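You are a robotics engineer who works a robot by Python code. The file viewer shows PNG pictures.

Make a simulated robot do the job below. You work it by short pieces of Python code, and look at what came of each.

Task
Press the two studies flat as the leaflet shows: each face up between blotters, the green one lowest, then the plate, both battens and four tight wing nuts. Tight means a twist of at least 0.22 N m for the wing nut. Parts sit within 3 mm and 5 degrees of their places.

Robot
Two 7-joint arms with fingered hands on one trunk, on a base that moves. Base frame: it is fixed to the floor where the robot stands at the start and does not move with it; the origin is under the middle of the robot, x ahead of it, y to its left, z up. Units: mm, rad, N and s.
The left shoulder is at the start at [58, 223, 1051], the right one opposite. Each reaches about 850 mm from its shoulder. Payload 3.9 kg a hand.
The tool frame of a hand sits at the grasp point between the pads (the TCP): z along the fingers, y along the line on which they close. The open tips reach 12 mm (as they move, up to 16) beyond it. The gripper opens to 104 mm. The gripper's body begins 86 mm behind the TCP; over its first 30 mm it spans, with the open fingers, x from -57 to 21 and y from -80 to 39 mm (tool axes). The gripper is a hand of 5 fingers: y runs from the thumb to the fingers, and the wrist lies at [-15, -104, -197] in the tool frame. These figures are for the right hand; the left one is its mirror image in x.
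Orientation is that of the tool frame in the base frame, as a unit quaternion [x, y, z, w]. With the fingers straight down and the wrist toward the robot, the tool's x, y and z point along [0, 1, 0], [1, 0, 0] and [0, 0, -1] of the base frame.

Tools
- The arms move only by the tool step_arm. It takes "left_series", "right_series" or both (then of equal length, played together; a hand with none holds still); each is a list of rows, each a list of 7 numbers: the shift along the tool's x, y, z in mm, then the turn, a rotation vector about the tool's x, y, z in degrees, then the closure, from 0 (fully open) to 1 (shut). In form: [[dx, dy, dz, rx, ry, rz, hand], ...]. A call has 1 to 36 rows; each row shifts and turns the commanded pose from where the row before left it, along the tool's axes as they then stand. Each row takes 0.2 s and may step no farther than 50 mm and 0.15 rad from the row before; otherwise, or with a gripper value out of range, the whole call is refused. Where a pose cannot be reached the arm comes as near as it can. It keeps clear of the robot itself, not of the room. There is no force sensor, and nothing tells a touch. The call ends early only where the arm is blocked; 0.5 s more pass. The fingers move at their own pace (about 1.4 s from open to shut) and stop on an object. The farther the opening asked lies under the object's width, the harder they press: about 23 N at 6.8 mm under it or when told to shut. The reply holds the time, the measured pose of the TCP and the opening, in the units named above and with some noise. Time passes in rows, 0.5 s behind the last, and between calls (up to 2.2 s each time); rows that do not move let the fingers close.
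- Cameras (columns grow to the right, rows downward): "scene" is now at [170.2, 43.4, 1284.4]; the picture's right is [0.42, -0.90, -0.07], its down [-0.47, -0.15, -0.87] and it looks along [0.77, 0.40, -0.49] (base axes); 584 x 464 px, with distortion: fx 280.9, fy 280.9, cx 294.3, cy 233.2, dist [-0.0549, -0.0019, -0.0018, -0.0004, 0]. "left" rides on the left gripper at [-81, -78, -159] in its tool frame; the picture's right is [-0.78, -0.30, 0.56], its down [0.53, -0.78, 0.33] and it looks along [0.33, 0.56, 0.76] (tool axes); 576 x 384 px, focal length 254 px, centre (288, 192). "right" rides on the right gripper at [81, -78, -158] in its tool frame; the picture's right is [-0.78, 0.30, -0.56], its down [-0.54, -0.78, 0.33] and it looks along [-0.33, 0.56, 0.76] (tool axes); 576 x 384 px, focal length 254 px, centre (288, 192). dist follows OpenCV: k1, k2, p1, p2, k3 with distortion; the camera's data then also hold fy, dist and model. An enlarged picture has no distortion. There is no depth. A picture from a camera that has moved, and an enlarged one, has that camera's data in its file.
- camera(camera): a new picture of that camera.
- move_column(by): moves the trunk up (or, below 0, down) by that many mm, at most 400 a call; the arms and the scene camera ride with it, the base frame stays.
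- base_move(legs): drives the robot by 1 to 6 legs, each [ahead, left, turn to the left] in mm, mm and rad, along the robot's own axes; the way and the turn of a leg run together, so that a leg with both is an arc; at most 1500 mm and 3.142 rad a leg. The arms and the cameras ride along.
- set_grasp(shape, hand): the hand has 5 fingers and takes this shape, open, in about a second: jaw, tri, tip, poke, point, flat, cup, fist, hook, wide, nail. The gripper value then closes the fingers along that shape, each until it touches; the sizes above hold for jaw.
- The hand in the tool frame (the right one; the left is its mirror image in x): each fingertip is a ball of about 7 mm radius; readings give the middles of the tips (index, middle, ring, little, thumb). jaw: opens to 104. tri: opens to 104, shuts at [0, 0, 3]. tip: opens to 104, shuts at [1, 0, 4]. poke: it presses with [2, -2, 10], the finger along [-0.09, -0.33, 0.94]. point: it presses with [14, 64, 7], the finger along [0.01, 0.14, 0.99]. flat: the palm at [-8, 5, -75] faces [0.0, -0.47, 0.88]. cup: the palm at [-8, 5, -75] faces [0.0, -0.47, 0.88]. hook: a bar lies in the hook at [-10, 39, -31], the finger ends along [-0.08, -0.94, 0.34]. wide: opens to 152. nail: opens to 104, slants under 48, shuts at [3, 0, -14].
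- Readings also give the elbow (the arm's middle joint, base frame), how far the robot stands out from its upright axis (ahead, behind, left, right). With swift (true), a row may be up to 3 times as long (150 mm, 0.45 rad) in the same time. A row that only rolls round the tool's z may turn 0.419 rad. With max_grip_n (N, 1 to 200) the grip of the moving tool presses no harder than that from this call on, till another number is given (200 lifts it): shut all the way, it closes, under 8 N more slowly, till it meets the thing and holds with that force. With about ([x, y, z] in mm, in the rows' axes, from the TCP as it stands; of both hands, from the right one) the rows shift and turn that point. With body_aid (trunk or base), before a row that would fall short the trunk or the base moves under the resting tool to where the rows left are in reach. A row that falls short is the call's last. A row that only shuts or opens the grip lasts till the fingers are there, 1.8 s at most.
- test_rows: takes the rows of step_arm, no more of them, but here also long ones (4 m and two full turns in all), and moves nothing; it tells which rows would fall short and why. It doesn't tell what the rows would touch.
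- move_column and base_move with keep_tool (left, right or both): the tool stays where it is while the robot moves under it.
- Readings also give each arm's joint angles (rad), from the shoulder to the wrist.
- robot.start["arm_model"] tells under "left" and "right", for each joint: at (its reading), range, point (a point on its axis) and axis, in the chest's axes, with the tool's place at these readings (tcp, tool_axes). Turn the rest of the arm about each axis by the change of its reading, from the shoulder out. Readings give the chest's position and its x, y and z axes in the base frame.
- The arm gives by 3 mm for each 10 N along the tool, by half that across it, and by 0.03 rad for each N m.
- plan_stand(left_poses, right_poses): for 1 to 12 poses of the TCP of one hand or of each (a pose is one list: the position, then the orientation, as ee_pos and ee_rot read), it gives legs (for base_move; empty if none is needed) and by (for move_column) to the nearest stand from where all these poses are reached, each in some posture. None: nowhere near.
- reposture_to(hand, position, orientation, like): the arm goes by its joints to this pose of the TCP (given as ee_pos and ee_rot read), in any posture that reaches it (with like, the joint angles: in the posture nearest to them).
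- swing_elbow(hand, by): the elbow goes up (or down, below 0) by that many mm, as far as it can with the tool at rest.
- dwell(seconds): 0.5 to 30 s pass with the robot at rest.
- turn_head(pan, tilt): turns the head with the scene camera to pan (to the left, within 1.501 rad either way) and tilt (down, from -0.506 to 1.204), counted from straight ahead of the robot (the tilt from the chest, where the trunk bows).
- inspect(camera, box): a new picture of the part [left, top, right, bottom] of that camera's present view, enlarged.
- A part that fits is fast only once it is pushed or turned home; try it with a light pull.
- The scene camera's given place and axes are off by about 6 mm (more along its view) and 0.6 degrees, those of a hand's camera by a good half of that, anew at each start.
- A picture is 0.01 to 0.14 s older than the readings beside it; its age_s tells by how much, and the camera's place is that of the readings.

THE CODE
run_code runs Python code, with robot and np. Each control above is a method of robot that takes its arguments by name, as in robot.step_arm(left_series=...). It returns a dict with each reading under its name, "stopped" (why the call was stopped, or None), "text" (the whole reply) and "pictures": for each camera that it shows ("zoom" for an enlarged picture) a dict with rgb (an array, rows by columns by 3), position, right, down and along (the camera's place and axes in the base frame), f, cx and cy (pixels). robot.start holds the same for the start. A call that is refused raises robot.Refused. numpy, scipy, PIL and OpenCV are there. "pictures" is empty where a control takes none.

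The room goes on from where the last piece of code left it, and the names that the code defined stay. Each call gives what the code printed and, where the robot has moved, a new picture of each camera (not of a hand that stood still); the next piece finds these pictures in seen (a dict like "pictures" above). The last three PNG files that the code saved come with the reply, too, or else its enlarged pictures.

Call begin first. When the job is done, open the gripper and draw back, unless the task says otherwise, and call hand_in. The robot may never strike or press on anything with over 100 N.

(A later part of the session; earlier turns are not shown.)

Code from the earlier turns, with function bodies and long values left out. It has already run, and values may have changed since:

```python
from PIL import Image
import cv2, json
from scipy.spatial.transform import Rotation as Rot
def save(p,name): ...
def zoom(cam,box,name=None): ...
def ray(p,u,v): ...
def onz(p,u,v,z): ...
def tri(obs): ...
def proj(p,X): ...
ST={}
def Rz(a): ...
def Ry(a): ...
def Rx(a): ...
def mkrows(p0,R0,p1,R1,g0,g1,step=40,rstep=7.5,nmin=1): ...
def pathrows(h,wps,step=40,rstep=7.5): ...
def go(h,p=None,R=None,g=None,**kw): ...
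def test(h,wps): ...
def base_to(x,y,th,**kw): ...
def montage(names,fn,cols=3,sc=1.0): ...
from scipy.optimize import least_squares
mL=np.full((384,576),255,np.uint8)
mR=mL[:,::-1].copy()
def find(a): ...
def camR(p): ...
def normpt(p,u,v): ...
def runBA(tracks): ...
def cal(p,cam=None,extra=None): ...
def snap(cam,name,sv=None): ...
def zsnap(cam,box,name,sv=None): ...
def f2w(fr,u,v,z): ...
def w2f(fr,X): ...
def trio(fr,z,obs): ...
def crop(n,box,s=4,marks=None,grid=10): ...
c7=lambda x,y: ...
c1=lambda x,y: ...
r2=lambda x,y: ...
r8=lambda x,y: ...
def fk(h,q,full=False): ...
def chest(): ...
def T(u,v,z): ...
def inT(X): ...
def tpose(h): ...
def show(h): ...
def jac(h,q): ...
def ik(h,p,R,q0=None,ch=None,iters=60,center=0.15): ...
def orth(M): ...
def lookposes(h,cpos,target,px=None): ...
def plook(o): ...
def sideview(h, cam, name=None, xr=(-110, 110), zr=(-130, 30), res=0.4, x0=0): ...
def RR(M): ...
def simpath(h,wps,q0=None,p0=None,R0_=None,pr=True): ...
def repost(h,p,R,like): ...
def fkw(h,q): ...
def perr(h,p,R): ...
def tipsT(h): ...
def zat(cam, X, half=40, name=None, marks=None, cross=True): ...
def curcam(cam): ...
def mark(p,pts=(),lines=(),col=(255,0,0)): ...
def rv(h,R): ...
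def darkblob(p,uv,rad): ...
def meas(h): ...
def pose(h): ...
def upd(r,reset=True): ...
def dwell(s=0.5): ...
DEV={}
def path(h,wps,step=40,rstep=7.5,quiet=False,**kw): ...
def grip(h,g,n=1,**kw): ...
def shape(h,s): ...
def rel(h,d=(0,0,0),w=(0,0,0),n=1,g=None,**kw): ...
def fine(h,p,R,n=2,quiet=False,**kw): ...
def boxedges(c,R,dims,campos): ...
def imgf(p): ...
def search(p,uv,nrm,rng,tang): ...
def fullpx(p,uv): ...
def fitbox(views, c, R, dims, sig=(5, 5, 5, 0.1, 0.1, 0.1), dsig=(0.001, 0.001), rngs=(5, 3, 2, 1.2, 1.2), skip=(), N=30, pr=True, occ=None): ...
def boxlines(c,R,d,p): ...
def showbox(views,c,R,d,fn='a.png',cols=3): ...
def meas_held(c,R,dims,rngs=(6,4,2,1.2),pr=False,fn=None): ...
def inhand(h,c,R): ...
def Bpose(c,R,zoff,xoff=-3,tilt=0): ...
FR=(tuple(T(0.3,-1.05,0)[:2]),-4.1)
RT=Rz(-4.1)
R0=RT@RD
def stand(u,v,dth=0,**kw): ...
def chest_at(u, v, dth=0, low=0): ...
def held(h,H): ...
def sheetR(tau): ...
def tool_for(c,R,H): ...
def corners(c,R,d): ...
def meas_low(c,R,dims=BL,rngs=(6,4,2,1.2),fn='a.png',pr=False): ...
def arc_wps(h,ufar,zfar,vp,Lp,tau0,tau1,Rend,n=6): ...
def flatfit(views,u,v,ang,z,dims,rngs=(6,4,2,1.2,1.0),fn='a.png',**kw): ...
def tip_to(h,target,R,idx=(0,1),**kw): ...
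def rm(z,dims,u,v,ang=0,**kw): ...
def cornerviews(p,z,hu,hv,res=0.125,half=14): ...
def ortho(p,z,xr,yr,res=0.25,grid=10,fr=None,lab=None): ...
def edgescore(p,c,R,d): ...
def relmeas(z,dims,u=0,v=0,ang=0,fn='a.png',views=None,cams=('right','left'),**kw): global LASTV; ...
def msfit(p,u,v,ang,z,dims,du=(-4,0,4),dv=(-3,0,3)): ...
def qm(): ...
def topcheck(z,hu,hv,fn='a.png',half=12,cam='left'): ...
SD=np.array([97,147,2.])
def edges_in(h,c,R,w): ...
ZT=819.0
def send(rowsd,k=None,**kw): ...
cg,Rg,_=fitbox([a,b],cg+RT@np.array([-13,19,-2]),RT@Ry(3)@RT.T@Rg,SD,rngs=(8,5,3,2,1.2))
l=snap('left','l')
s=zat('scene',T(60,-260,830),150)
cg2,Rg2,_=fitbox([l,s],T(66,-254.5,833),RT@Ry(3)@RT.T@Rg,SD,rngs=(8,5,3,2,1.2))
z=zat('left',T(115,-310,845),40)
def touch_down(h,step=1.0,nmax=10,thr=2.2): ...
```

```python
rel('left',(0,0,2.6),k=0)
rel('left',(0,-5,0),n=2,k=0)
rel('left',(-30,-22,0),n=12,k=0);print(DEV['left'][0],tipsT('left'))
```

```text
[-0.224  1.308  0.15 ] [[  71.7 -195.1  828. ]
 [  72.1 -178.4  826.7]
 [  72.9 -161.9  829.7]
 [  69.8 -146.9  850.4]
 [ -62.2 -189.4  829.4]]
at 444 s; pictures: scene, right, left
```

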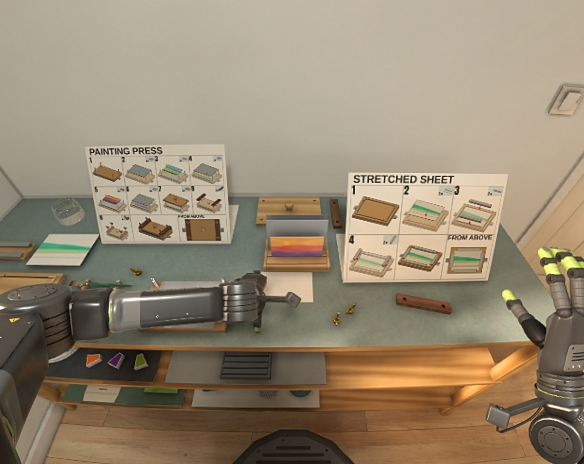

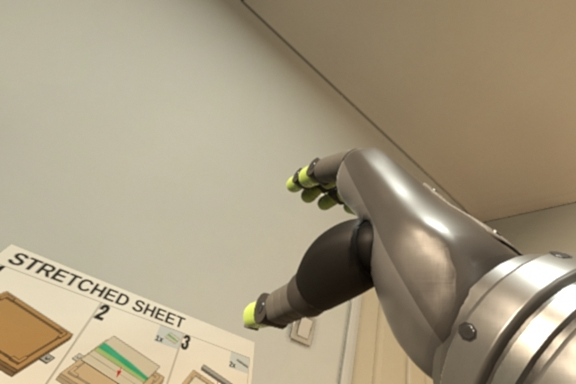

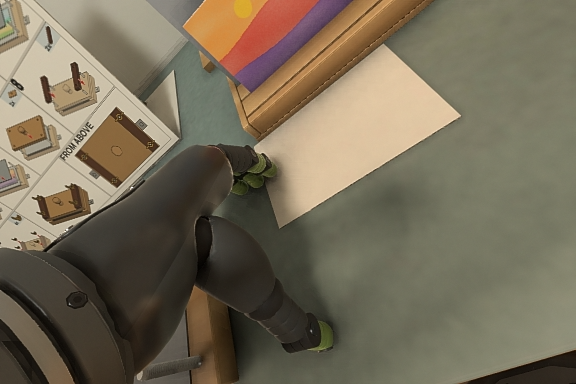

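```python
rel('left',(0,20,60),n=4)
l=zat('left',T(60,-255,820),130);s=zat('scene',T(60,-260,820),150)
print(msfit(l,60,-258,0,ZT+1,SD,du=(-6,0,6),dv=(-6,0,6)))
s_=msfit(l,60,-258,0,ZT+1,SD,du=(-6,0,6),dv=(-6,0,6))
showbox([l,s],T(s_[0],s_[1],ZT+1),RT@Rz(s_[2]),SD,cols=2)
Image.fromarray(ortho(l,ZT+1,(0,130),(-350,-160),0.3,10,FR)).save('b.png')
```

```text
[  65.09 -257.99   -0.86]
at 445 s; pictures: scene, right, left, a.png, b.png
```

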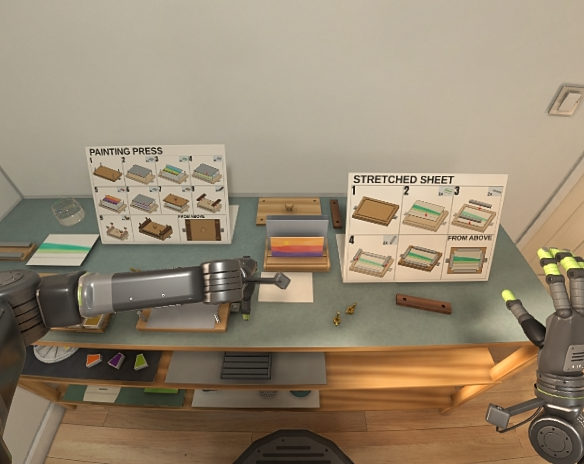

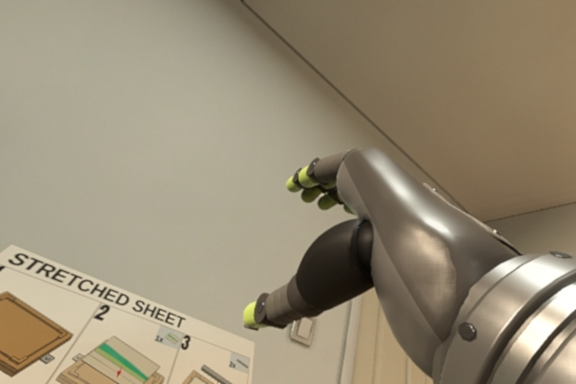

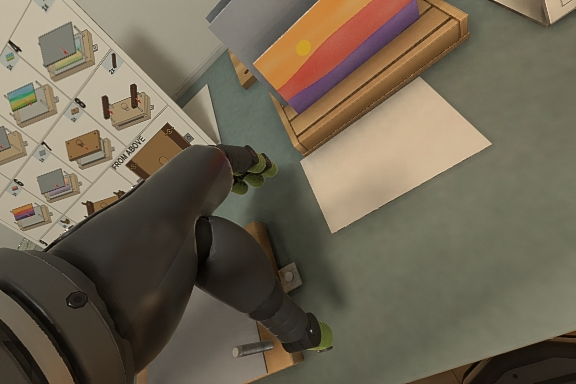

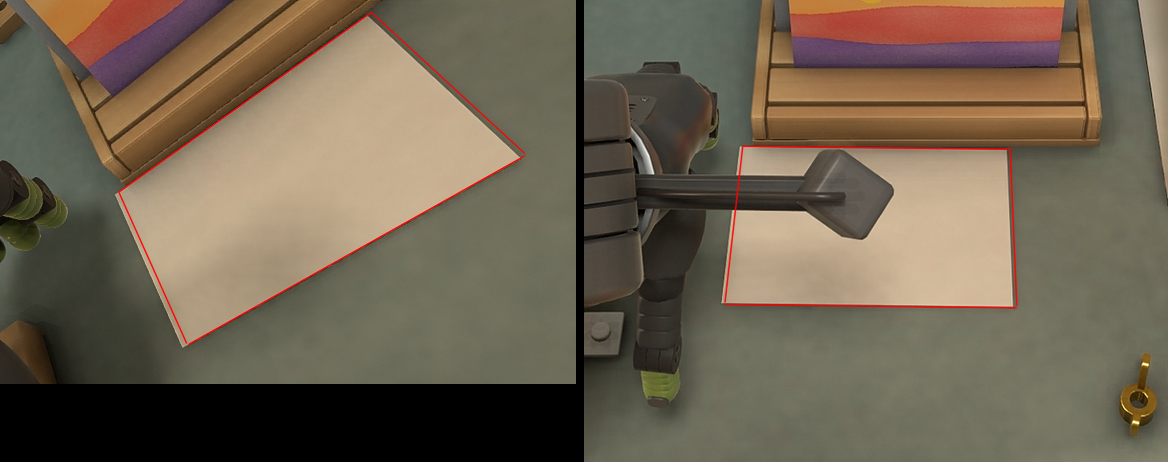

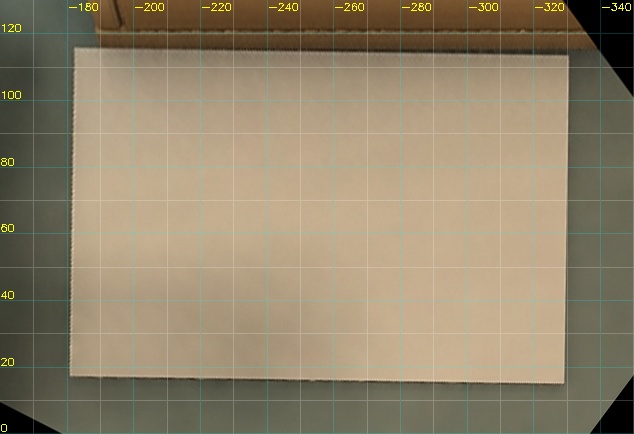

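```python
def vo(p0,p1,zplane=825,mask=None,tcp=None):
    g0=cv2.cvtColor(p0['rgb'],cv2.COLOR_RGB2GRAY);g1=cv2.cvtColor(p1['rgb'],cv2.COLOR_RGB2GRAY)
    g0=cv2.GaussianBlur(g0,(0,0),0.8);g1=cv2.GaussianBlur(g1,(0,0),0.8)
    m=(mL if p0['cam']=='left' else mR).copy();m=cv2.erode(m,np.ones((25,25),np.uint8))
    if mask is not None: m&=mask
    a=cv2.goodFeaturesToTrack(g0,300,0.01,6,mask=m,blockSize=5)
    b,st,er=cv2.calcOpticalFlowPyrLK(g0,g1,a,None,winSize=(15,15),maxLevel=2,criteria=(3,40,0.003))
    a=a[st[:,0]==1,0];b=b[st[:,0]==1,0];X=np.array([onz(p0,u,v,zplane) for u,v in a]);XT=np.array([inT(x) for x in X])
    ok=(XT[:,0]>-103)&(XT[:,0]<260)&(((X-p0['position'])@p0['along'])>0)&(np.abs(XT[:,1]-inT(p0['position'])[1])<450);X=X[ok];b=b[ok]
    c=pose(p0['cam'])[0] if tcp is None else tcp
    def res(x):
        Xr=(X-c-x[:3])@Rot.from_rotvec(x[3:]*1e-3).as_matrix()+c
        e=(proj(p0,Xr)-b).ravel()/0.15
        return np.r_[np.sign(e)*np.sqrt(np.log1p(e*e)),x[3:]/0.7]
    x0=least_squares(lambda x:np.r_[(proj(p0,X-x)-b).ravel()],np.zeros(3),loss='soft_l1',f_scale=.3).x
    x=least_squares(res,np.r_[x0,0,0,0]).x
    return RT.T@x[:3],RT.T@x[3:],len(X)
def touch_vo(h,d=(0,0,-1),nmax=12,zplane=825,lag=0.9,mask=None):
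    p0=snap(h,'_t');lost=0;log=[];d=np.array(d,float);L=np.linalg.norm(d)
    for i in range(nmax):
        rel(h,d,k=0);p1=snap(h,'_t');m,w,n=vo(p0,p1,zplane,mask);p0=p1;got=m@d/L
        lost=max(0,lost+L-got-0.15*L);log.append((float(tpose(h)[0]@d/L).__round__(1),float(got).__round__(2)))
        if lost>lag: break
    print(log,'lost %.2f'%lost,'n',n);return lost
RQ=RR(Ry(-22))
go('left',T(60,-300,930),RQ,step=20,rstep=5,quiet=True)
shape('left','poke');dwell(.5)
tip_to('left',T(98,-343,870),RQ,idx=(0,),step=15);tip_to('left',T(98,-343,833),RQ,idx=(0,),step=8);print(tipsT('left'))
lost=touch_vo('left');print(tipsT('left'))
```

```text
left T [  96.5 -339.7  872.2] x [ 0.001  1.    -0.001] y [ 0.927 -0.     0.376] z [ 0.376 -0.001 -0.927] open 0.0 q [ 1.02  0.09 -1.67  1.35 -0.02 -1.27  1.68] elb [-151.  -40. 1101.]
left T [  97.8 -339.2  835.3] x [0.    1.    0.002] y [ 0.927 -0.001  0.375] z [ 0.375  0.002 -0.927] open 0.0 q [ 0.98  0.06 -1.7   1.24 -0.07 -1.2   1.73] elb [-157.  -51. 1086.]
[[  98.4 -342.5  832.7]
 [  76.3 -330.7  876.6]
 [  70.9 -314.2  884. ]
 [  66.8 -301.1  890.3]
 [  79.3 -344.9  872.8]]
[(-834.3, 0.79), (-833.3, 0.45), (-832.3, 3.05), (-831.3, 0.88), (-830.3, 0.93), (-829.3, 0.84), (-828.3, 0.6), (-827.3, 0.45), (-826.3, 0.14)] lost 1.37 n 57
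[[  99.3 -341.2  823.7]
 [  76.3 -330.7  867.6]
 [  70.9 -314.2  875. ]
 [  66.8 -301.1  881.3]
 [  79.3 -344.9  863.8]]
at 457 s; pictures: scene, right, left
```

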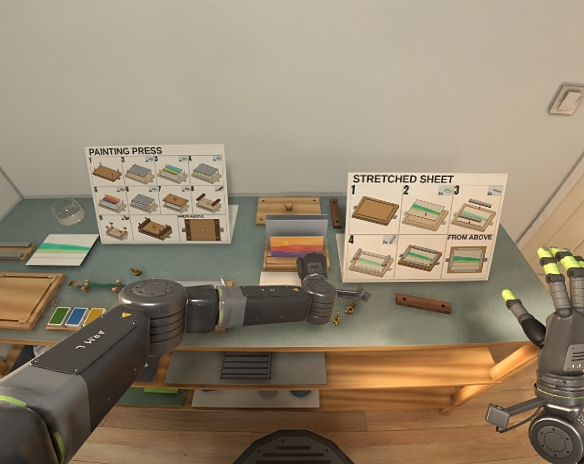

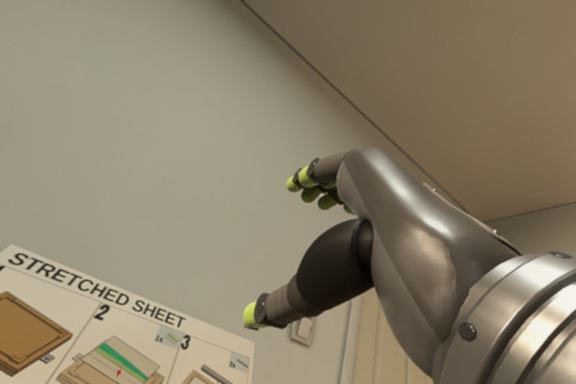

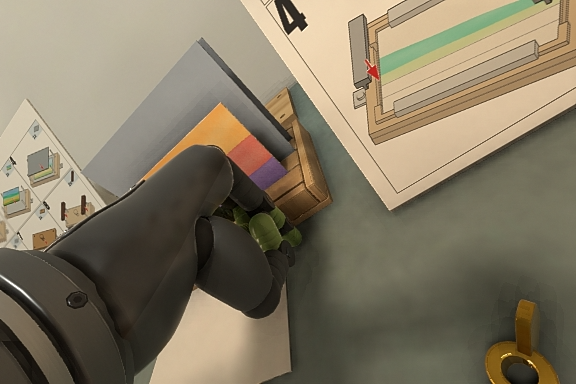

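```python
rel('left',(0,0,0.8),k=0)
rel('left',(0,6,0),n=3,k=0)
rel('left',(-30,24,0),n=12,k=0);print(DEV['left'][0],tipsT('left'))
rel('left',(0,-4,0),k=0);rel('left',(0,0,40),n=4)
go('left',T(20,-150,950),R0,step=25,quiet=True)
l=zat('left',T(50,-240,820),140)
Image.fromarray(ortho(l,ZT+1,(-30,130),(-350,-130),0.3,10,FR)).save('b.png')
```

```text
[ 2.062 -2.162  1.798] [[  69.  -311.4  824.2]
 [  46.3 -300.7  868.4]
 [  40.9 -284.2  875.8]
 [  36.8 -271.1  882.1]
 [  49.3 -314.9  864.6]]
at 466 s; pictures: scene, left, b.png
```

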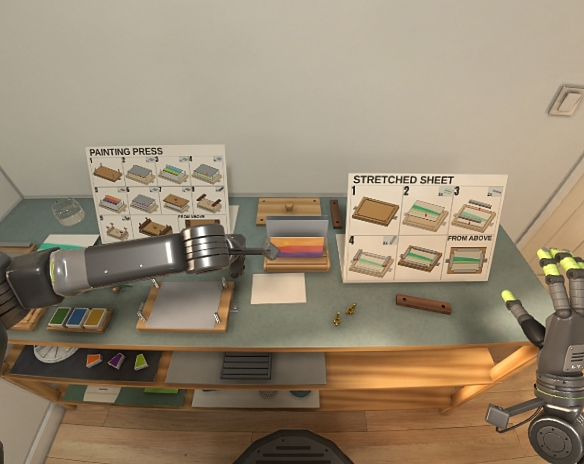

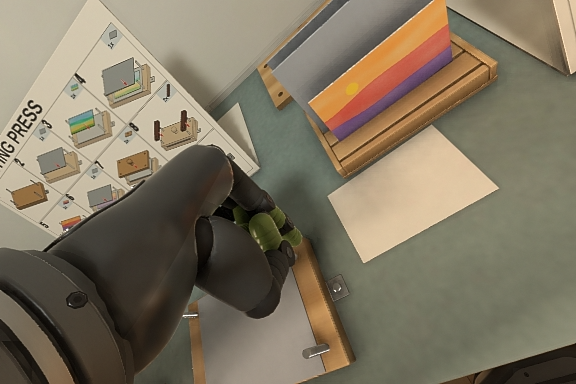

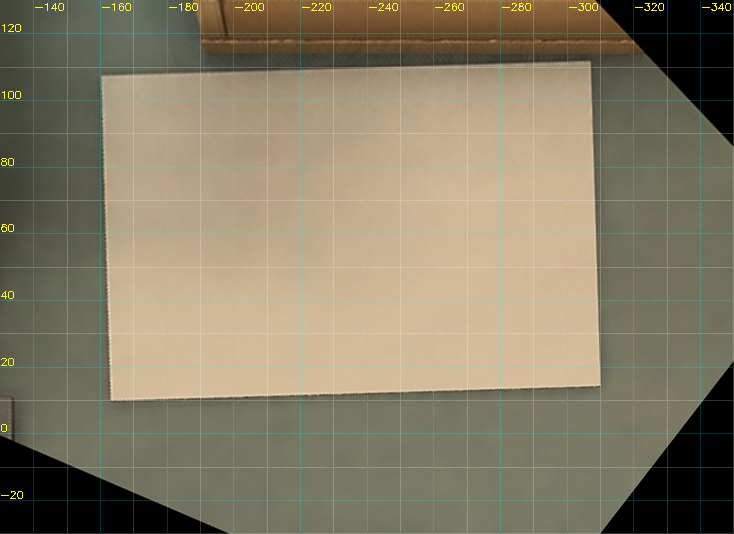

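```python
tip_to('left',T(118,-177,880),RQ,idx=(0,),step=20);tip_to('left',T(118,-177,831),RQ,idx=(0,),step=8)
lost=touch_vo('left');print(tipsT('left'));rel('left',(0,0,max(0,lost-0.6)),k=0)
rel('left',(-45,-3,0),n=15,k=0);print(DEV['left'][0],tipsT('left'))
rel('left',(4,0,0),k=0);rel('left',(0,0,40),n=4)
go('left',T(20,-150,950),R0,step=25,quiet=True)
l=zat('left',T(40,-240,820),150)
Image.fromarray(ortho(l,ZT+1,(-50,130),(-350,-130),0.3,10,FR)).save('b.png')
```

```text
left T [ 115.  -174.   881.7] x [ 0.003  1.    -0.004] y [ 0.929 -0.001  0.371] z [ 0.371 -0.005 -0.929] open 0.0 q [ 1.01  0.55 -1.6   1.64 -0.03 -1.09  1.61] elb [-184.   99. 1119.]
left T [ 116.6 -173.5  834. ] x [-0.     1.    -0.001] y [0.926 0.    0.376] z [ 0.376 -0.001 -0.926] open 0.0 q [ 0.94  0.5  -1.62  1.5  -0.14 -1.01  1.69] elb [-190.   91. 1096.]
[(-833.0, 0.85), (-832.0, 2.03), (-831.0, 0.91), (-830.0, 1.15), (-829.0, 0.14), (-828.0, 1.78), (-827.0, 0.69), (-826.0, 0.7), (-825.0, -0.19)] lost 1.35 n 25
[[ 118.6 -175.5  823.6]
 [  95.1 -164.9  866.2]
 [  89.6 -148.4  873.6]
 [  85.6 -135.3  879.8]
 [  98.1 -179.1  862.5]]
[1.356 0.66  2.13 ] [[  73.7 -178.1  822.9]
 [  50.1 -167.9  867. ]
 [  44.6 -151.4  874.4]
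 [  40.6 -138.3  880.6]
 [  53.1 -182.1  863.3]]
at 482 s; pictures: scene, b.png
```

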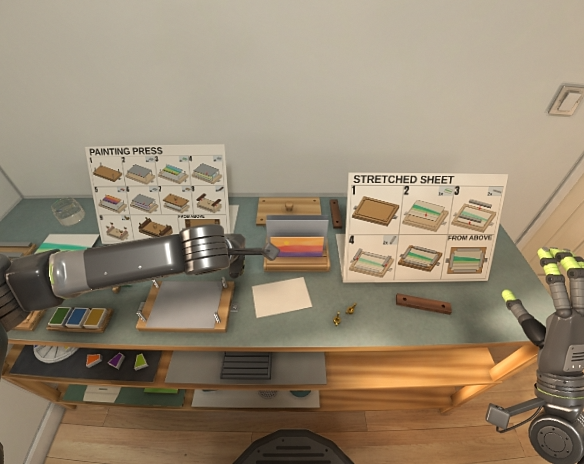

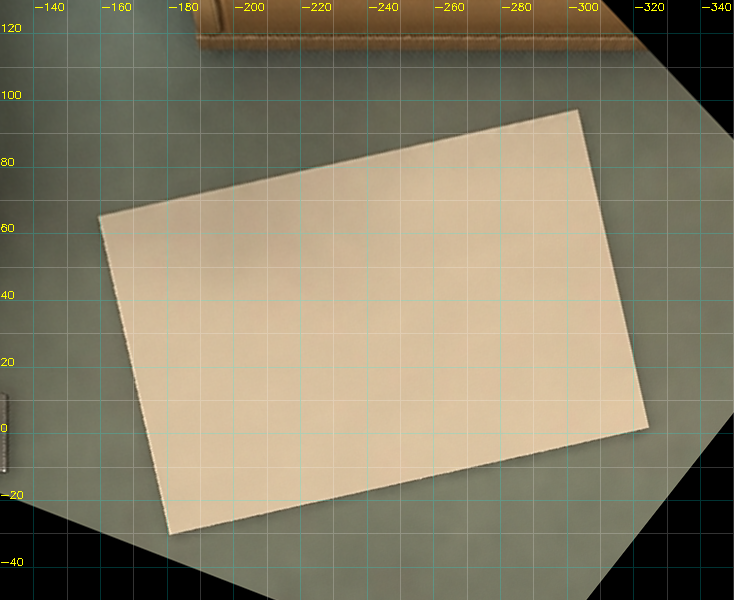

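```python
tip_to('left',T(98,-257,880),RQ,idx=(0,),step=20,quiet=True);tip_to('left',T(98,-257,831),RQ,idx=(0,),step=8)
lost=touch_vo('left');print(tipsT('left')[0]);rel('left',(0,0,max(0,lost-0.3)),k=0)
rel('left',(-70,0,0),n=20,k=0);print(DEV['left'][0],tipsT('left')[0])
l=snap('left','l');s=zat('scene',T(-20,-240,820),150)
montage([ortho(p,ZT+1,(-120,60),(-350,-130),0.4,10,FR) for p in(l,s)],'b.png',cols=2)
```

```text
left T [  95.7 -254.1  833. ] x [0.001 1.    0.002] y [ 0.927 -0.001  0.374] z [ 0.374  0.001 -0.927] open 0.0 q [ 0.94  0.3  -1.66  1.45 -0.13 -1.16  1.7 ] elb [-173.   29. 1081.]
[(-832.0, 0.96), (-831.0, 0.56), (-830.0, 1.17), (-829.0, -0.09)] lost 0.94 n 37
[  97.7 -257.4  826.5]
[-0.074  0.51   0.017] [  26.7 -256.   826.6]
at 493 s; pictures: scene, left, b.png
```

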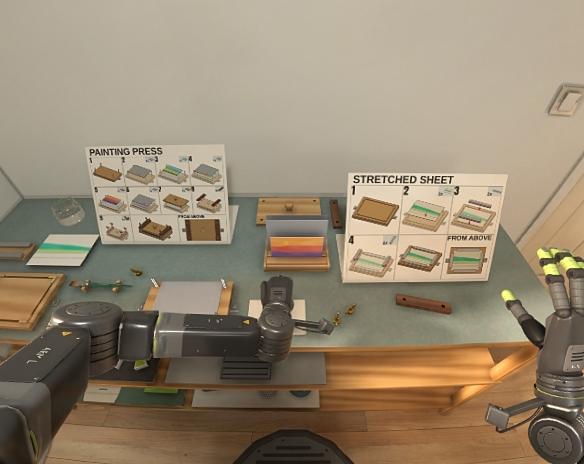

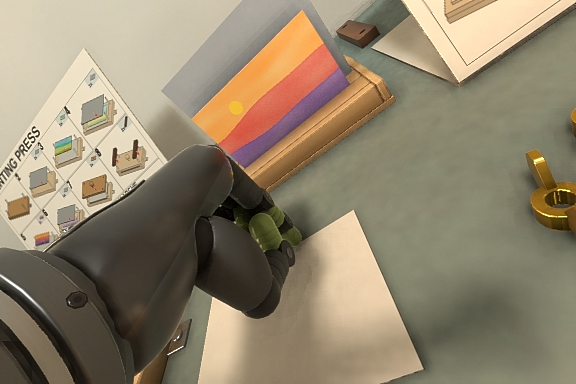

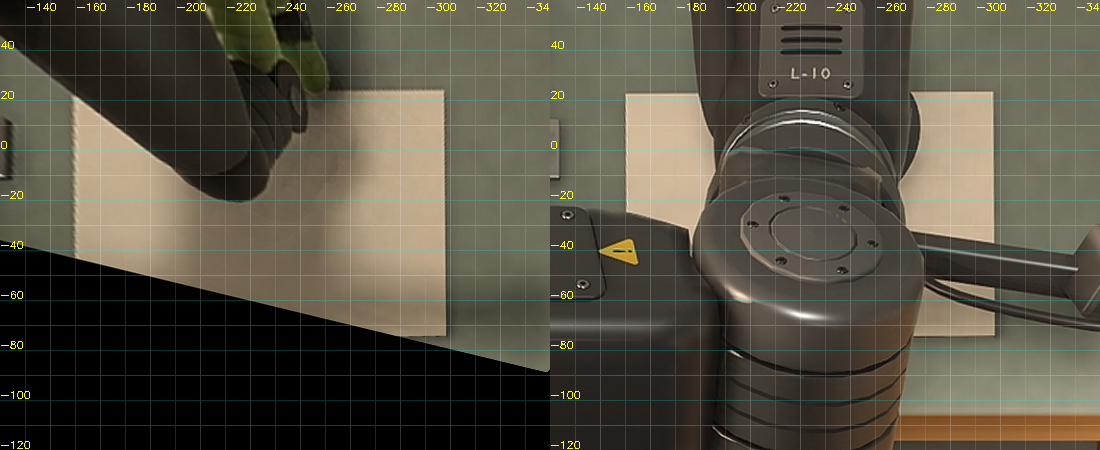

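```python
rel('left',(4,0,0),k=0);rel('left',(0,23,0),n=6,k=0)
rel('left',(-59,0,0),n=16,k=0);print(DEV['left'][0],tipsT('left')[0])
rel('left',(4,0,0),k=0);rel('left',(0,0,40),n=4)
go('left',T(-60,-130,960),R0,step=25,quiet=True)
l=zat('left',T(-80,-235,820),140);s=zat('scene',T(-80,-235,820),150)
montage([ortho(p,ZT+1,(-150,0),(-340,-130),0.35,10,FR) for p in(l,s)],'b.png',cols=2)
print(msfit(l,-80,-233,0,ZT+1,SD))
```

```text
[-0.531  0.103  1.017] [ -27.  -233.3  826.5]
[ -75.58 -233.74    0.03]
at 502 s; pictures: scene, right, left, b.png
```

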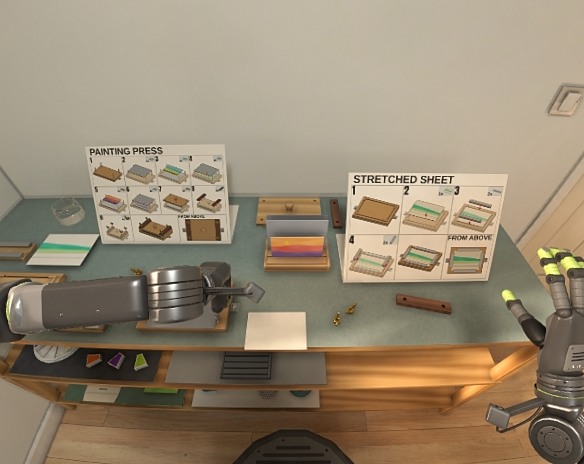

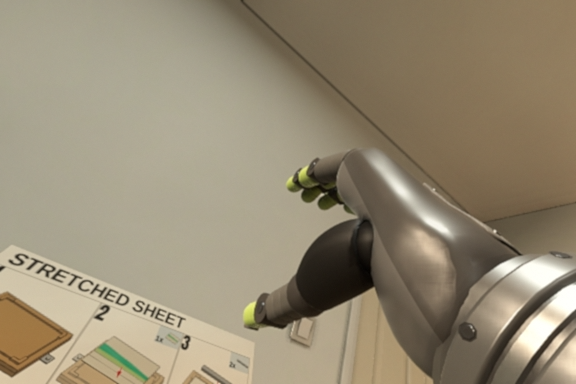

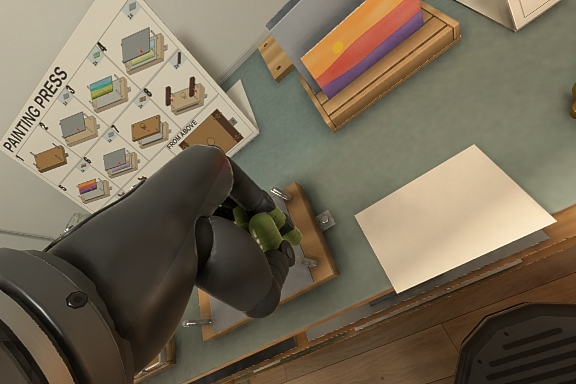

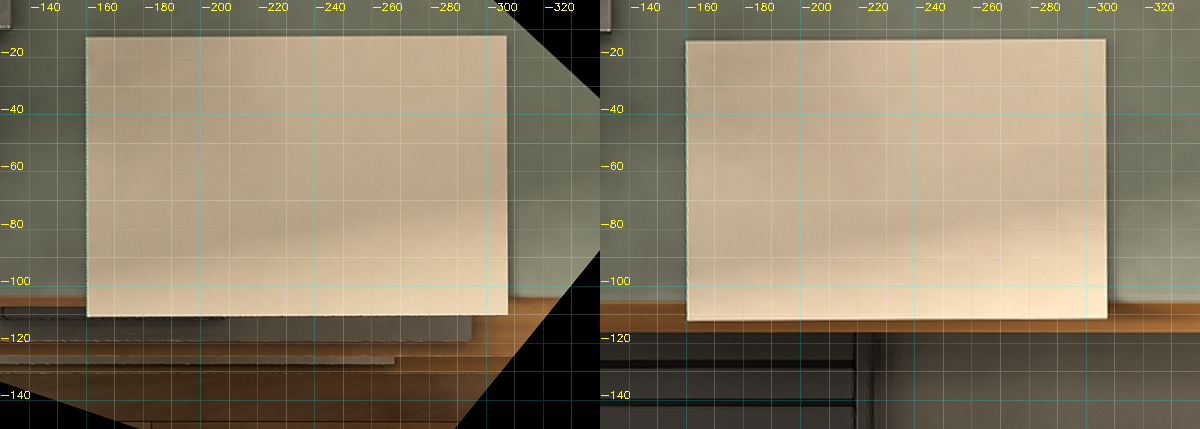

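```python
tip_to('left',T(-2,-233.5,880),RQ,idx=(0,),step=20,quiet=True);tip_to('left',T(-2,-233.5,830),RQ,idx=(0,),step=8)
lost=touch_vo('left',lag=1.3);print(tipsT('left')[0]);rel('left',(0,0,max(0,lost-1.0)),k=0)
rel('left',(-27,0,0),n=9,k=0);print(DEV['left'][0],tipsT('left')[0])
rel('left',(4,0,0),k=0);rel('left',(0,0,40),n=4)
go('left',T(-60,-130,960),R0,step=25,quiet=True)
l=zat('left',T(-80,-235,820),140);s=zat('scene',T(-80,-235,820),150)
montage([ortho(p,ZT+1,(-150,0),(-340,-130),0.35,10,FR) for p in(l,s)],'b.png',cols=2)
```

```text
left T [  -2.6 -231.5  832.4] x [-0.001  1.     0.001] y [0.927 0.001 0.376] z [ 0.376  0.001 -0.927] open 0.0 q [ 0.84  0.44 -1.72  1.79 -0.26 -1.39  1.76] elb [-203.   72. 1065.]
[(-831.4, 0.21), (-830.4, 1.7), (-829.4, 0.17), (-828.4, 0.46), (-827.4, -0.14)] lost 2.06 n 50
[  -1.  -233.1  825.2]
[-0.326 -0.046 -0.117] [ -31.  -234.8  826.1]
at 514 s; pictures: scene, b.png
```

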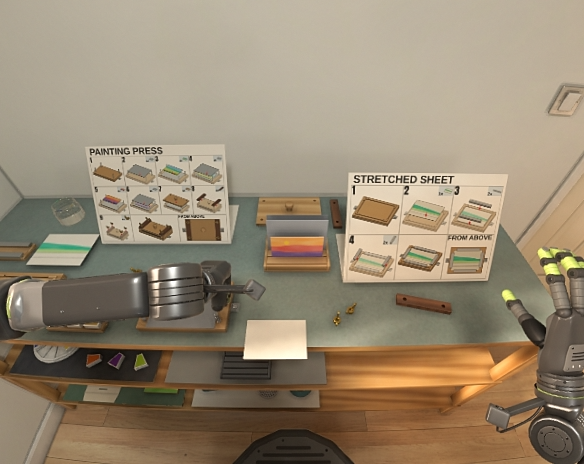

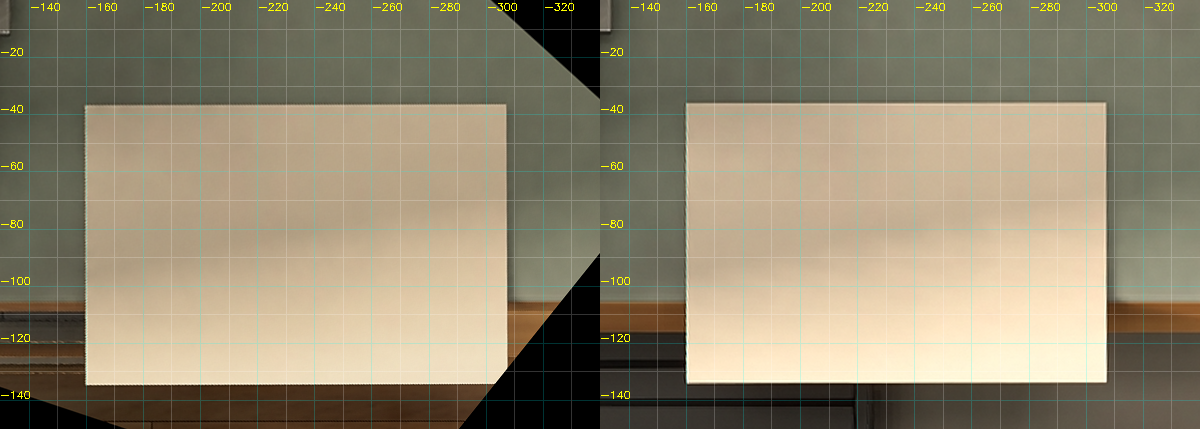

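```python
go('left',T(0,-130,1000),R0,quiet=True)
shape('left','tri');grip('left',0.82)
stand(-650,-330)
RH=RR(Ry(-85))
wl=[(T(-200,-233,950),RR(Ry(-50))),(T(-190,-233.3,821),RH),(T(-127.5,-233.3,820.5),RH)]
simpath('left',wl);test('left',wl)
path('left',wl[:2],step=25,rstep=5)
fine('left',T(-160,-233.3,820.5),RH);print(tipsT('left'))
l=zat('left',T(-134,-233,820),60);s=zat('scene',T(-110,-235,820),120)
Cs=T(-85.2,-233.3,820)
montage([mark(p,lines=boxlines(Cs,RT,SD,p)) for p in(l,s)],'a.png',cols=2)
```

```text
base [443.4, 313.4, -0.077] chest [410.5, 315.4, 1271.6]
T stand [-651.8 -331.     0. ]
[-200. -233.  950.] err 0.0 mg 0.30 [ 0.49  0.63 -1.34  2.   -0.91 -1.29  1.62] wr [-418. -218.  997.] el [-511.   68. 1032.]
[-190. -233.  821.] err 0.0 mg 0.40 [ 0.35  0.15 -1.33  0.72 -1.85 -1.59  2.6 ] wr [-396. -218.  734.] el [-528.  -78.  968.]
[-128. -233.  820.] err 2.2 mg 0.13 [ 0.51 -0.08 -1.37  0.19 -1.78 -1.58  2.87] wr [-334. -218.  735.] el [-485. -156.  991.]
every row is in reach
left fingertips at the last pose, as now bent (base frame): [[978.0, 364.0, 835.0], [979.0, 382.0, 835.0], [919.0, 403.0, 817.0], [914.0, 414.0, 817.0], [975.0, 374.0, 802.0]]
left T [-189.7 -234.4  819.2] x [0.005 1.    0.   ] y [ 0.086 -0.001  0.996] z [ 0.996 -0.005 -0.086] open 19.5 q [ 0.51  0.15 -1.81  0.7  -1.42 -1.77  2.6 ] elb [-487.  -78.  983.]
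left T [-160.1 -233.1  820.6] x [-0.001  1.     0.001] y [ 0.087 -0.001  0.996] z [ 0.996  0.001 -0.087] open 19.5 q [ 0.53  0.09 -1.78  0.56 -1.4  -1.71  2.67] elb [-479.  -99.  987.]
[[-154.4 -242.2  836.5]
 [-154.8 -224.1  835.9]
 [-216.6 -207.7  818.2]
 [-222.5 -197.1  817.3]
 [-158.9 -233.   802.9]]
at 526 s; pictures: scene, right, left, a.png
```

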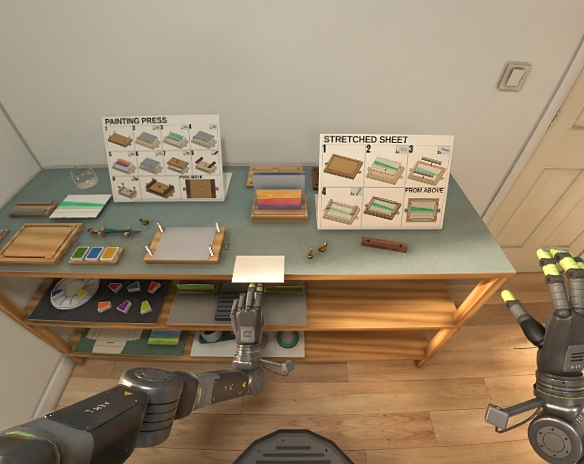

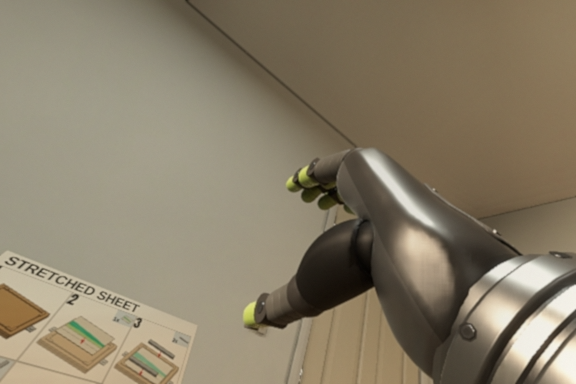

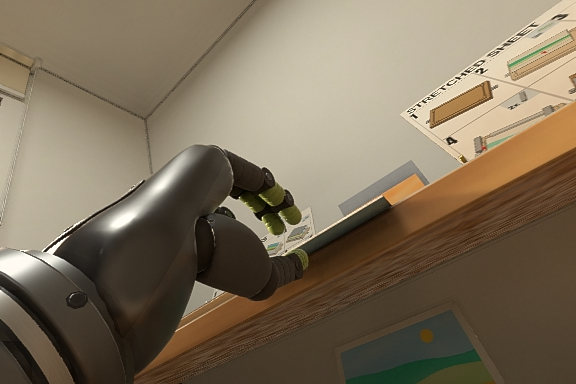

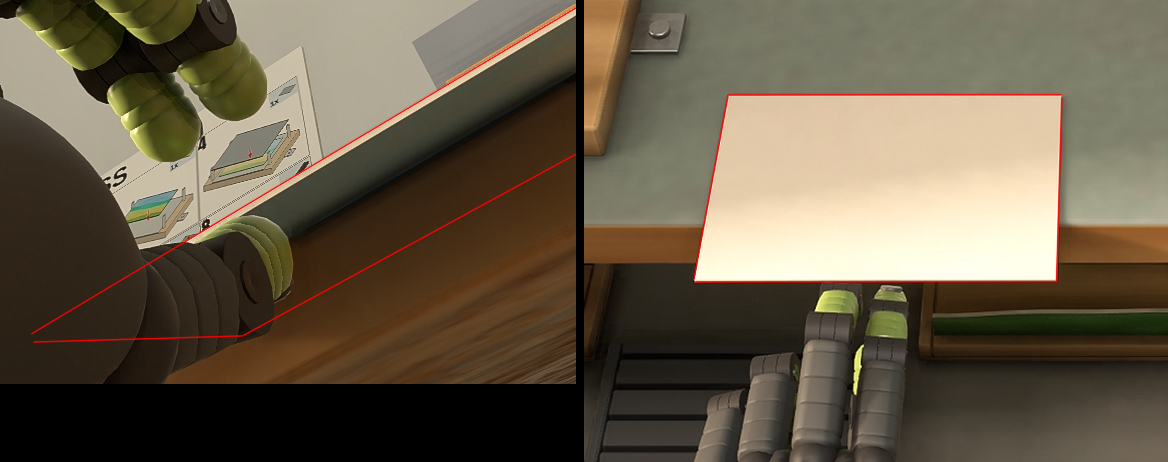

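```python
rel('left',(-20,0,0),n=2)
r=upd(robot.move_column(by=-80,keep_tool='left'));show('left');print(ST['chest position'],ST['trunk travel left (down, up)'])
fine('left',T(-160,-233.3,820.5),RH)
go('left',T(-127.5,-233.3,820.8),RH,step=6);print(tipsT('left'))
a=zat('left',T(-130,-233,820),50)
grip('left',1.0,max_grip_n=12);dwell(0.6);print(ST['left_opening'],ST['left_fingertips'])
b=zat('left',T(-130,-233,820),50)
rel('left',(0,0,25),n=5)
montage([a['rgb'],b['rgb']],'a.png',cols=2)
```

```text
left T [-179.2 -233.1  823.1] x [-0.005  1.     0.001] y [ 0.084 -0.001  0.996] z [ 0.996  0.006 -0.084] open 19.5 q [ 0.69  0.38 -1.84  1.27 -1.41 -1.77  2.28] elb [-449.   -5.  942.]
[418.8, 313.2, 1192.2] [-306.0, 85.0]
left T [-160.4 -233.7  820.3] x [-0.     1.     0.001] y [ 0.089 -0.001  0.996] z [ 0.996  0.    -0.089] open 19.5 q [ 0.7   0.36 -1.82  1.21 -1.39 -1.73  2.31] elb [-442.  -12.  943.]
left T [-127.5 -233.   820.5] x [-0.001  1.     0.001] y [ 0.088 -0.001  0.996] z [ 0.996  0.001 -0.088] open 19.5 q [ 0.73  0.32 -1.79  1.1  -1.37 -1.67  2.38] elb [-435.  -21.  946.]
[[-121.8 -242.1  836.4]
 [-122.2 -224.   835.8]
 [-184.1 -207.6  818.2]
 [-190.  -197.   817.3]
 [-126.4 -232.8  802.8]]
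0.2 [[-9.8, 3.8, 4.3], [8.1, 4.9, 2.3], [24.5, -7.1, -62.5], [35.7, -6.8, -68.3], [-1.3, -8.9, 1.5]]
at 535 s; pictures: scene, right, left, a.png
```

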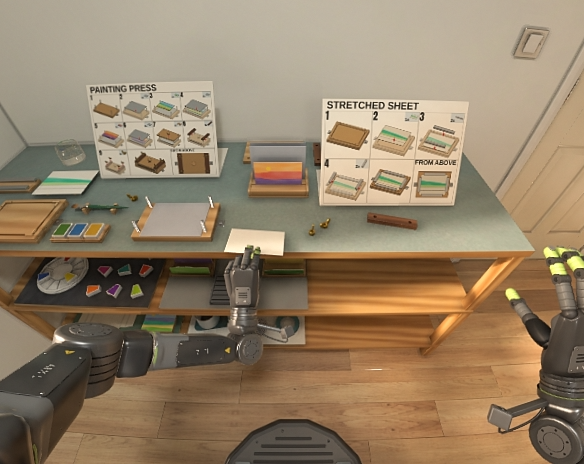

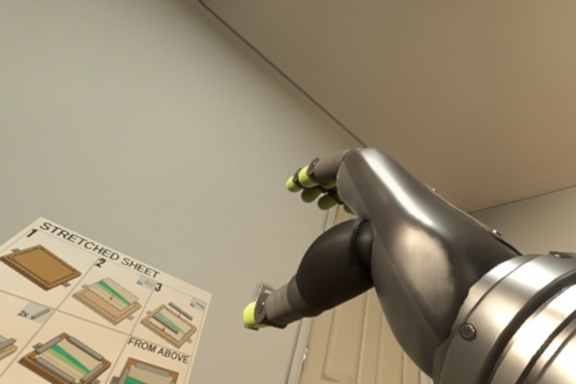

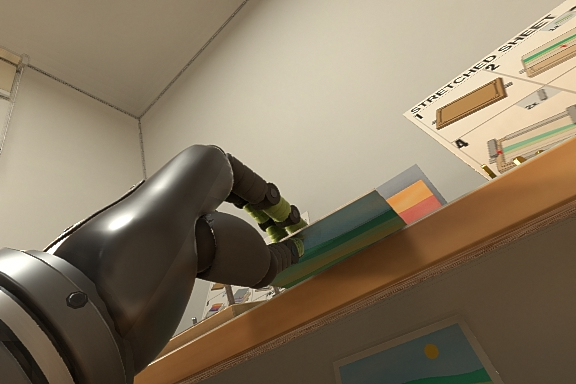

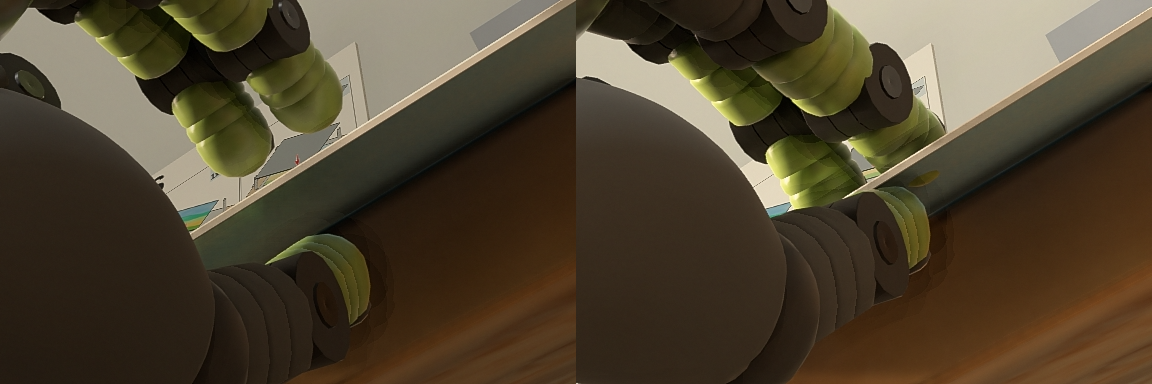

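```python
path('left',[(T(-120,-220,940),RR(Ry(-75))),(T(-60,-180,1020),RR(Ry(-35))),(T(-20,-130,1030),R0)],step=20,rstep=5)
stand(-450,-190,keep_tool='left');show('left');show('right')
wl=[(T(0,0,1000),RR(Ry(20))),(T(5,0,930),RR(Ry(40))),(T(35,0,865),RR(Ry(52))),(T(65,0,865),RR(Ry(52)))]
simpath('left',wl);test('left',wl)
o=lookposes('right',T(-110,-260,960),T(0,0,855));plook(o)
```

```text
left T [ -19.7 -130.8 1029.7] x [0.001 1.    0.001] y [ 1.    -0.001  0.001] z [ 0.001  0.001 -1.   ] open 0.2 q [ 1.59  0.64 -1.45  1.38  1.09 -1.21  0.79] elb [-362.   72. 1195.]
base [655.1, 440.2, -0.062] chest [634.0, 440.7, 1189.3]
T stand [-449.7 -189.4    0. ]
left T [ -20.4 -133.7 1028.4] x [-0.005  1.     0.003] y [ 1.     0.005 -0.   ] z [-0.     0.003 -1.   ] open 0.2 q [ 1.62  0.53 -1.47  2.12  1.   -1.66  1.53] elb [-138.  183. 1199.]
right T [-135. -551. 1052.] x [-0.009  1.     0.001] y [-0.003 -0.001  1.   ] z [1.    0.009 0.003] open 92.0 q [-1.02  0.96  0.23  2.27 -2.02 -1.14  2.66] elb [-576. -685. 1081.]
[   0.    0. 1000.] err 0.0 mg 0.45 [ 1.67  0.84 -1.56  1.88  1.38 -1.46  1.04] wr [ -31.   15. 1221.] el [-203.  264. 1207.]
[  5.   0. 930.] err 0.0 mg 0.49 [ 1.55  0.68 -1.63  1.5   1.58 -1.52  0.82] wr [  52.   15. 1148.] el [-167.  223. 1176.]
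[ 35.  -0. 865.] err 0.0 mg 0.43 [ 1.42  0.44 -1.64  0.99  1.65 -1.58  0.54] wr [ 126.   15. 1069.] el [-135.  155. 1134.]
[ 65.  -0. 865.] err 0.0 mg 0.39 [ 1.41  0.32 -1.6   0.73  1.63 -1.61  0.41] wr [ 156.   15. 1069.] el [-123.  117. 1129.]
every row is in reach
left fingertips at the last pose, as now bent (base frame): [[1181.0, 583.0, 861.0], [1184.0, 603.0, 861.0], [1234.0, 615.0, 909.0], [1237.0, 626.0, 913.0], [1177.0, 593.0, 870.0]]
0 tcp [-111.  -68.  935.] z [0.47 0.85 0.22] y [-0.06  0.28 -0.96] mg 0.27 q [ 0.2  0.3 -0.9  2.2 -2.6  0.9  0. ] wr [-211. -259.  994.] el [-356. -500.  881.]
1 tcp [-97. -67. 952.] z [0.59 0.79 0.18] y [-0.24  0.38 -0.89] mg 0.29 q [ 0.4  0.3 -0.9  2.2 -2.6  0.9  0.4] wr [-201. -254. 1016.] el [-318. -506.  894.]
2 tcp [-80. -68. 966.] z [0.69 0.71 0.1 ] y [-0.39  0.49 -0.78] mg 0.33 q [ 0.5  0.4 -1.   2.2 -2.5  0.9  0.8] wr [-185. -253. 1036.] el [-282. -513.  913.]
3 tcp [-60. -73. 975.] z [0.77 0.64 0.  ] y [-0.5   0.6  -0.63] mg 0.38 q [ 0.6  0.4 -1.   2.1 -2.5  0.8  1.1] wr [-166. -255. 1051.] el [-253. -521.  935.]
4 tcp [-40. -80. 979.] z [ 0.81  0.57 -0.12] y [-0.56  0.7  -0.44] mg 0.42 q [ 0.7  0.4 -1.   2.1 -2.4  0.8  1.4] wr [-143. -260. 1062.] el [-233. -529.  954.]
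5 tcp [-20. -89. 977.] z [ 0.82  0.52 -0.25] y [-0.57  0.78 -0.24] mg 0.48 q [ 0.8  0.4 -1.   2.  -2.3  0.7  1.6] wr [-120. -268. 1066.] el [-222. -537.  968.]
6 tcp [  -1. -100.  971.] z [ 0.79  0.47 -0.39] y [-0.53  0.85 -0.04] mg 0.54 q [ 0.8  0.5 -1.   2.  -2.2  0.7  1.7] wr [ -97. -279. 1065.] el [-217. -543.  977.]
7 tcp [  14. -111.  959.] z [ 0.73  0.45 -0.51] y [-0.44  0.89  0.15] mg 0.61 q [ 0.8  0.5 -1.   1.9 -2.1  0.6  1.9] wr [ -77. -290. 1057.] el [-216. -549.  981.]
8 tcp [  25. -122.  943.] z [ 0.64  0.44 -0.63] y [-0.3   0.9   0.32] mg 0.68 q [ 0.8  0.5 -1.   1.8 -2.   0.6  2. ] wr [ -60. -303. 1044.] el [-218. -553.  982.]
9 tcp [  32. -132.  925.] z [ 0.53  0.45 -0.72] y [-0.13  0.88  0.46] mg 0.74 q [ 0.8  0.5 -1.   1.8 -1.9  0.5  2.2] wr [ -47. -315. 1026.] el [-224. -557.  979.]
10 tcp [  33. -141.  904.] z [ 0.4   0.48 -0.78] y [0.06 0.83 0.55] mg 0.73 q [ 0.7  0.5 -0.9  1.7 -1.8  0.6  2.3] wr [ -40. -327. 1005.] el [-238. -552.  962.]
11 tcp [  28. -147.  883.] z [ 0.27  0.53 -0.81] y [0.27 0.77 0.59] mg 0.64 q [ 0.5  0.4 -0.7  1.7 -1.8  0.7  2.4] wr [ -39. -337.  982.] el [-268. -527.  927.]
12 tcp [  19. -151.  864.] z [ 0.14  0.58 -0.8 ] y [0.46 0.68 0.57] mg 0.52 q [ 0.4  0.3 -0.5  1.7 -1.9  0.8  2.5] wr [ -44. -344.  959.] el [-302. -490.  896.]
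13 tcp [   5. -153.  847.] z [ 0.02  0.65 -0.76] y [0.64 0.57 0.51] mg 0.39 q [ 0.3  0.1 -0.4  1.6 -2.   0.9  2.6] wr [ -54. -348.  937.] el [-332. -454.  878.]
14 tcp [ -13. -151.  833.] z [-0.08  0.72 -0.68] y [0.79 0.46 0.39] mg 0.86 q [ 1.   0.6 -1.6  1.7  0.   0.   1.7] wr [ -70. -350.  918.] el [-212. -595. 1025.]
15 tcp [ -32. -146.  824.] z [-0.16  0.8  -0.58] y [0.9  0.36 0.24] mg 0.84 q [ 0.9  0.7 -1.5  1.7  0.2 -0.   1.7] wr [ -89. -348.  902.] el [-227. -596. 1008.]
16 tcp [ -53. -139.  820.] z [-0.2   0.86 -0.46] y [0.97 0.26 0.06] mg 0.80 q [ 0.8  0.7 -1.5  1.7  0.4 -0.1  1.7] wr [-112. -342.  892.] el [-246. -596.  989.]
17 tcp [ -73. -130.  821.] z [-0.21  0.92 -0.33] y [ 0.97  0.17 -0.14] mg 0.74 q [ 0.6  0.6 -1.3  1.8  0.6 -0.1  1.7] wr [-135. -334.  887.] el [-271. -593.  965.]
18 tcp [ -92. -119.  828.] z [-0.18  0.96 -0.2 ] y [ 0.93  0.11 -0.35] mg 0.68 q [ 0.5  0.6 -1.2  1.8  0.7 -0.3  1.7] wr [-157. -324.  889.] el [-307. -584.  937.]
19 tcp [-107. -108.  839.] z [-0.12  0.99 -0.07] y [ 0.84  0.07 -0.54] mg 0.62 q [ 0.3  0.5 -1.   1.9  0.8 -0.4  1.7] wr [-178. -312.  896.] el [-351. -561.  906.]
20 tcp [-118.  -97.  855.] z [-0.03  1.    0.05] y [ 0.7   0.06 -0.71] mg 0.55 q [ 0.1  0.4 -0.8  2.   0.8 -0.6  1.8] wr [-195. -300.  909.] el [-399. -523.  880.]
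21 tcp [-124.  -87.  874.] z [0.08 0.99 0.14] y [ 0.53  0.08 -0.84] mg 0.48 q [-0.   0.2 -0.6  2.   0.7 -0.8  1.9] wr [-208. -287.  927.] el [-439. -473.  865.]
22 tcp [-125.  -78.  894.] z [0.21 0.96 0.2 ] y [ 0.34  0.12 -0.93] mg 0.43 q [-0.1  0.1 -0.5  2.1  0.7 -1.   2.1] wr [-215. -276.  948.] el [-462. -428.  862.]
23 tcp [-121.  -72.  915.] z [0.34 0.91 0.23] y [ 0.14  0.19 -0.97] mg 0.29 q [ 0.1  0.3 -0.8  2.1 -2.6  0.8 -0.3] wr [-216. -266.  971.] el [-386. -498.  874.]
at 546 s; pictures: scene, right, left
```

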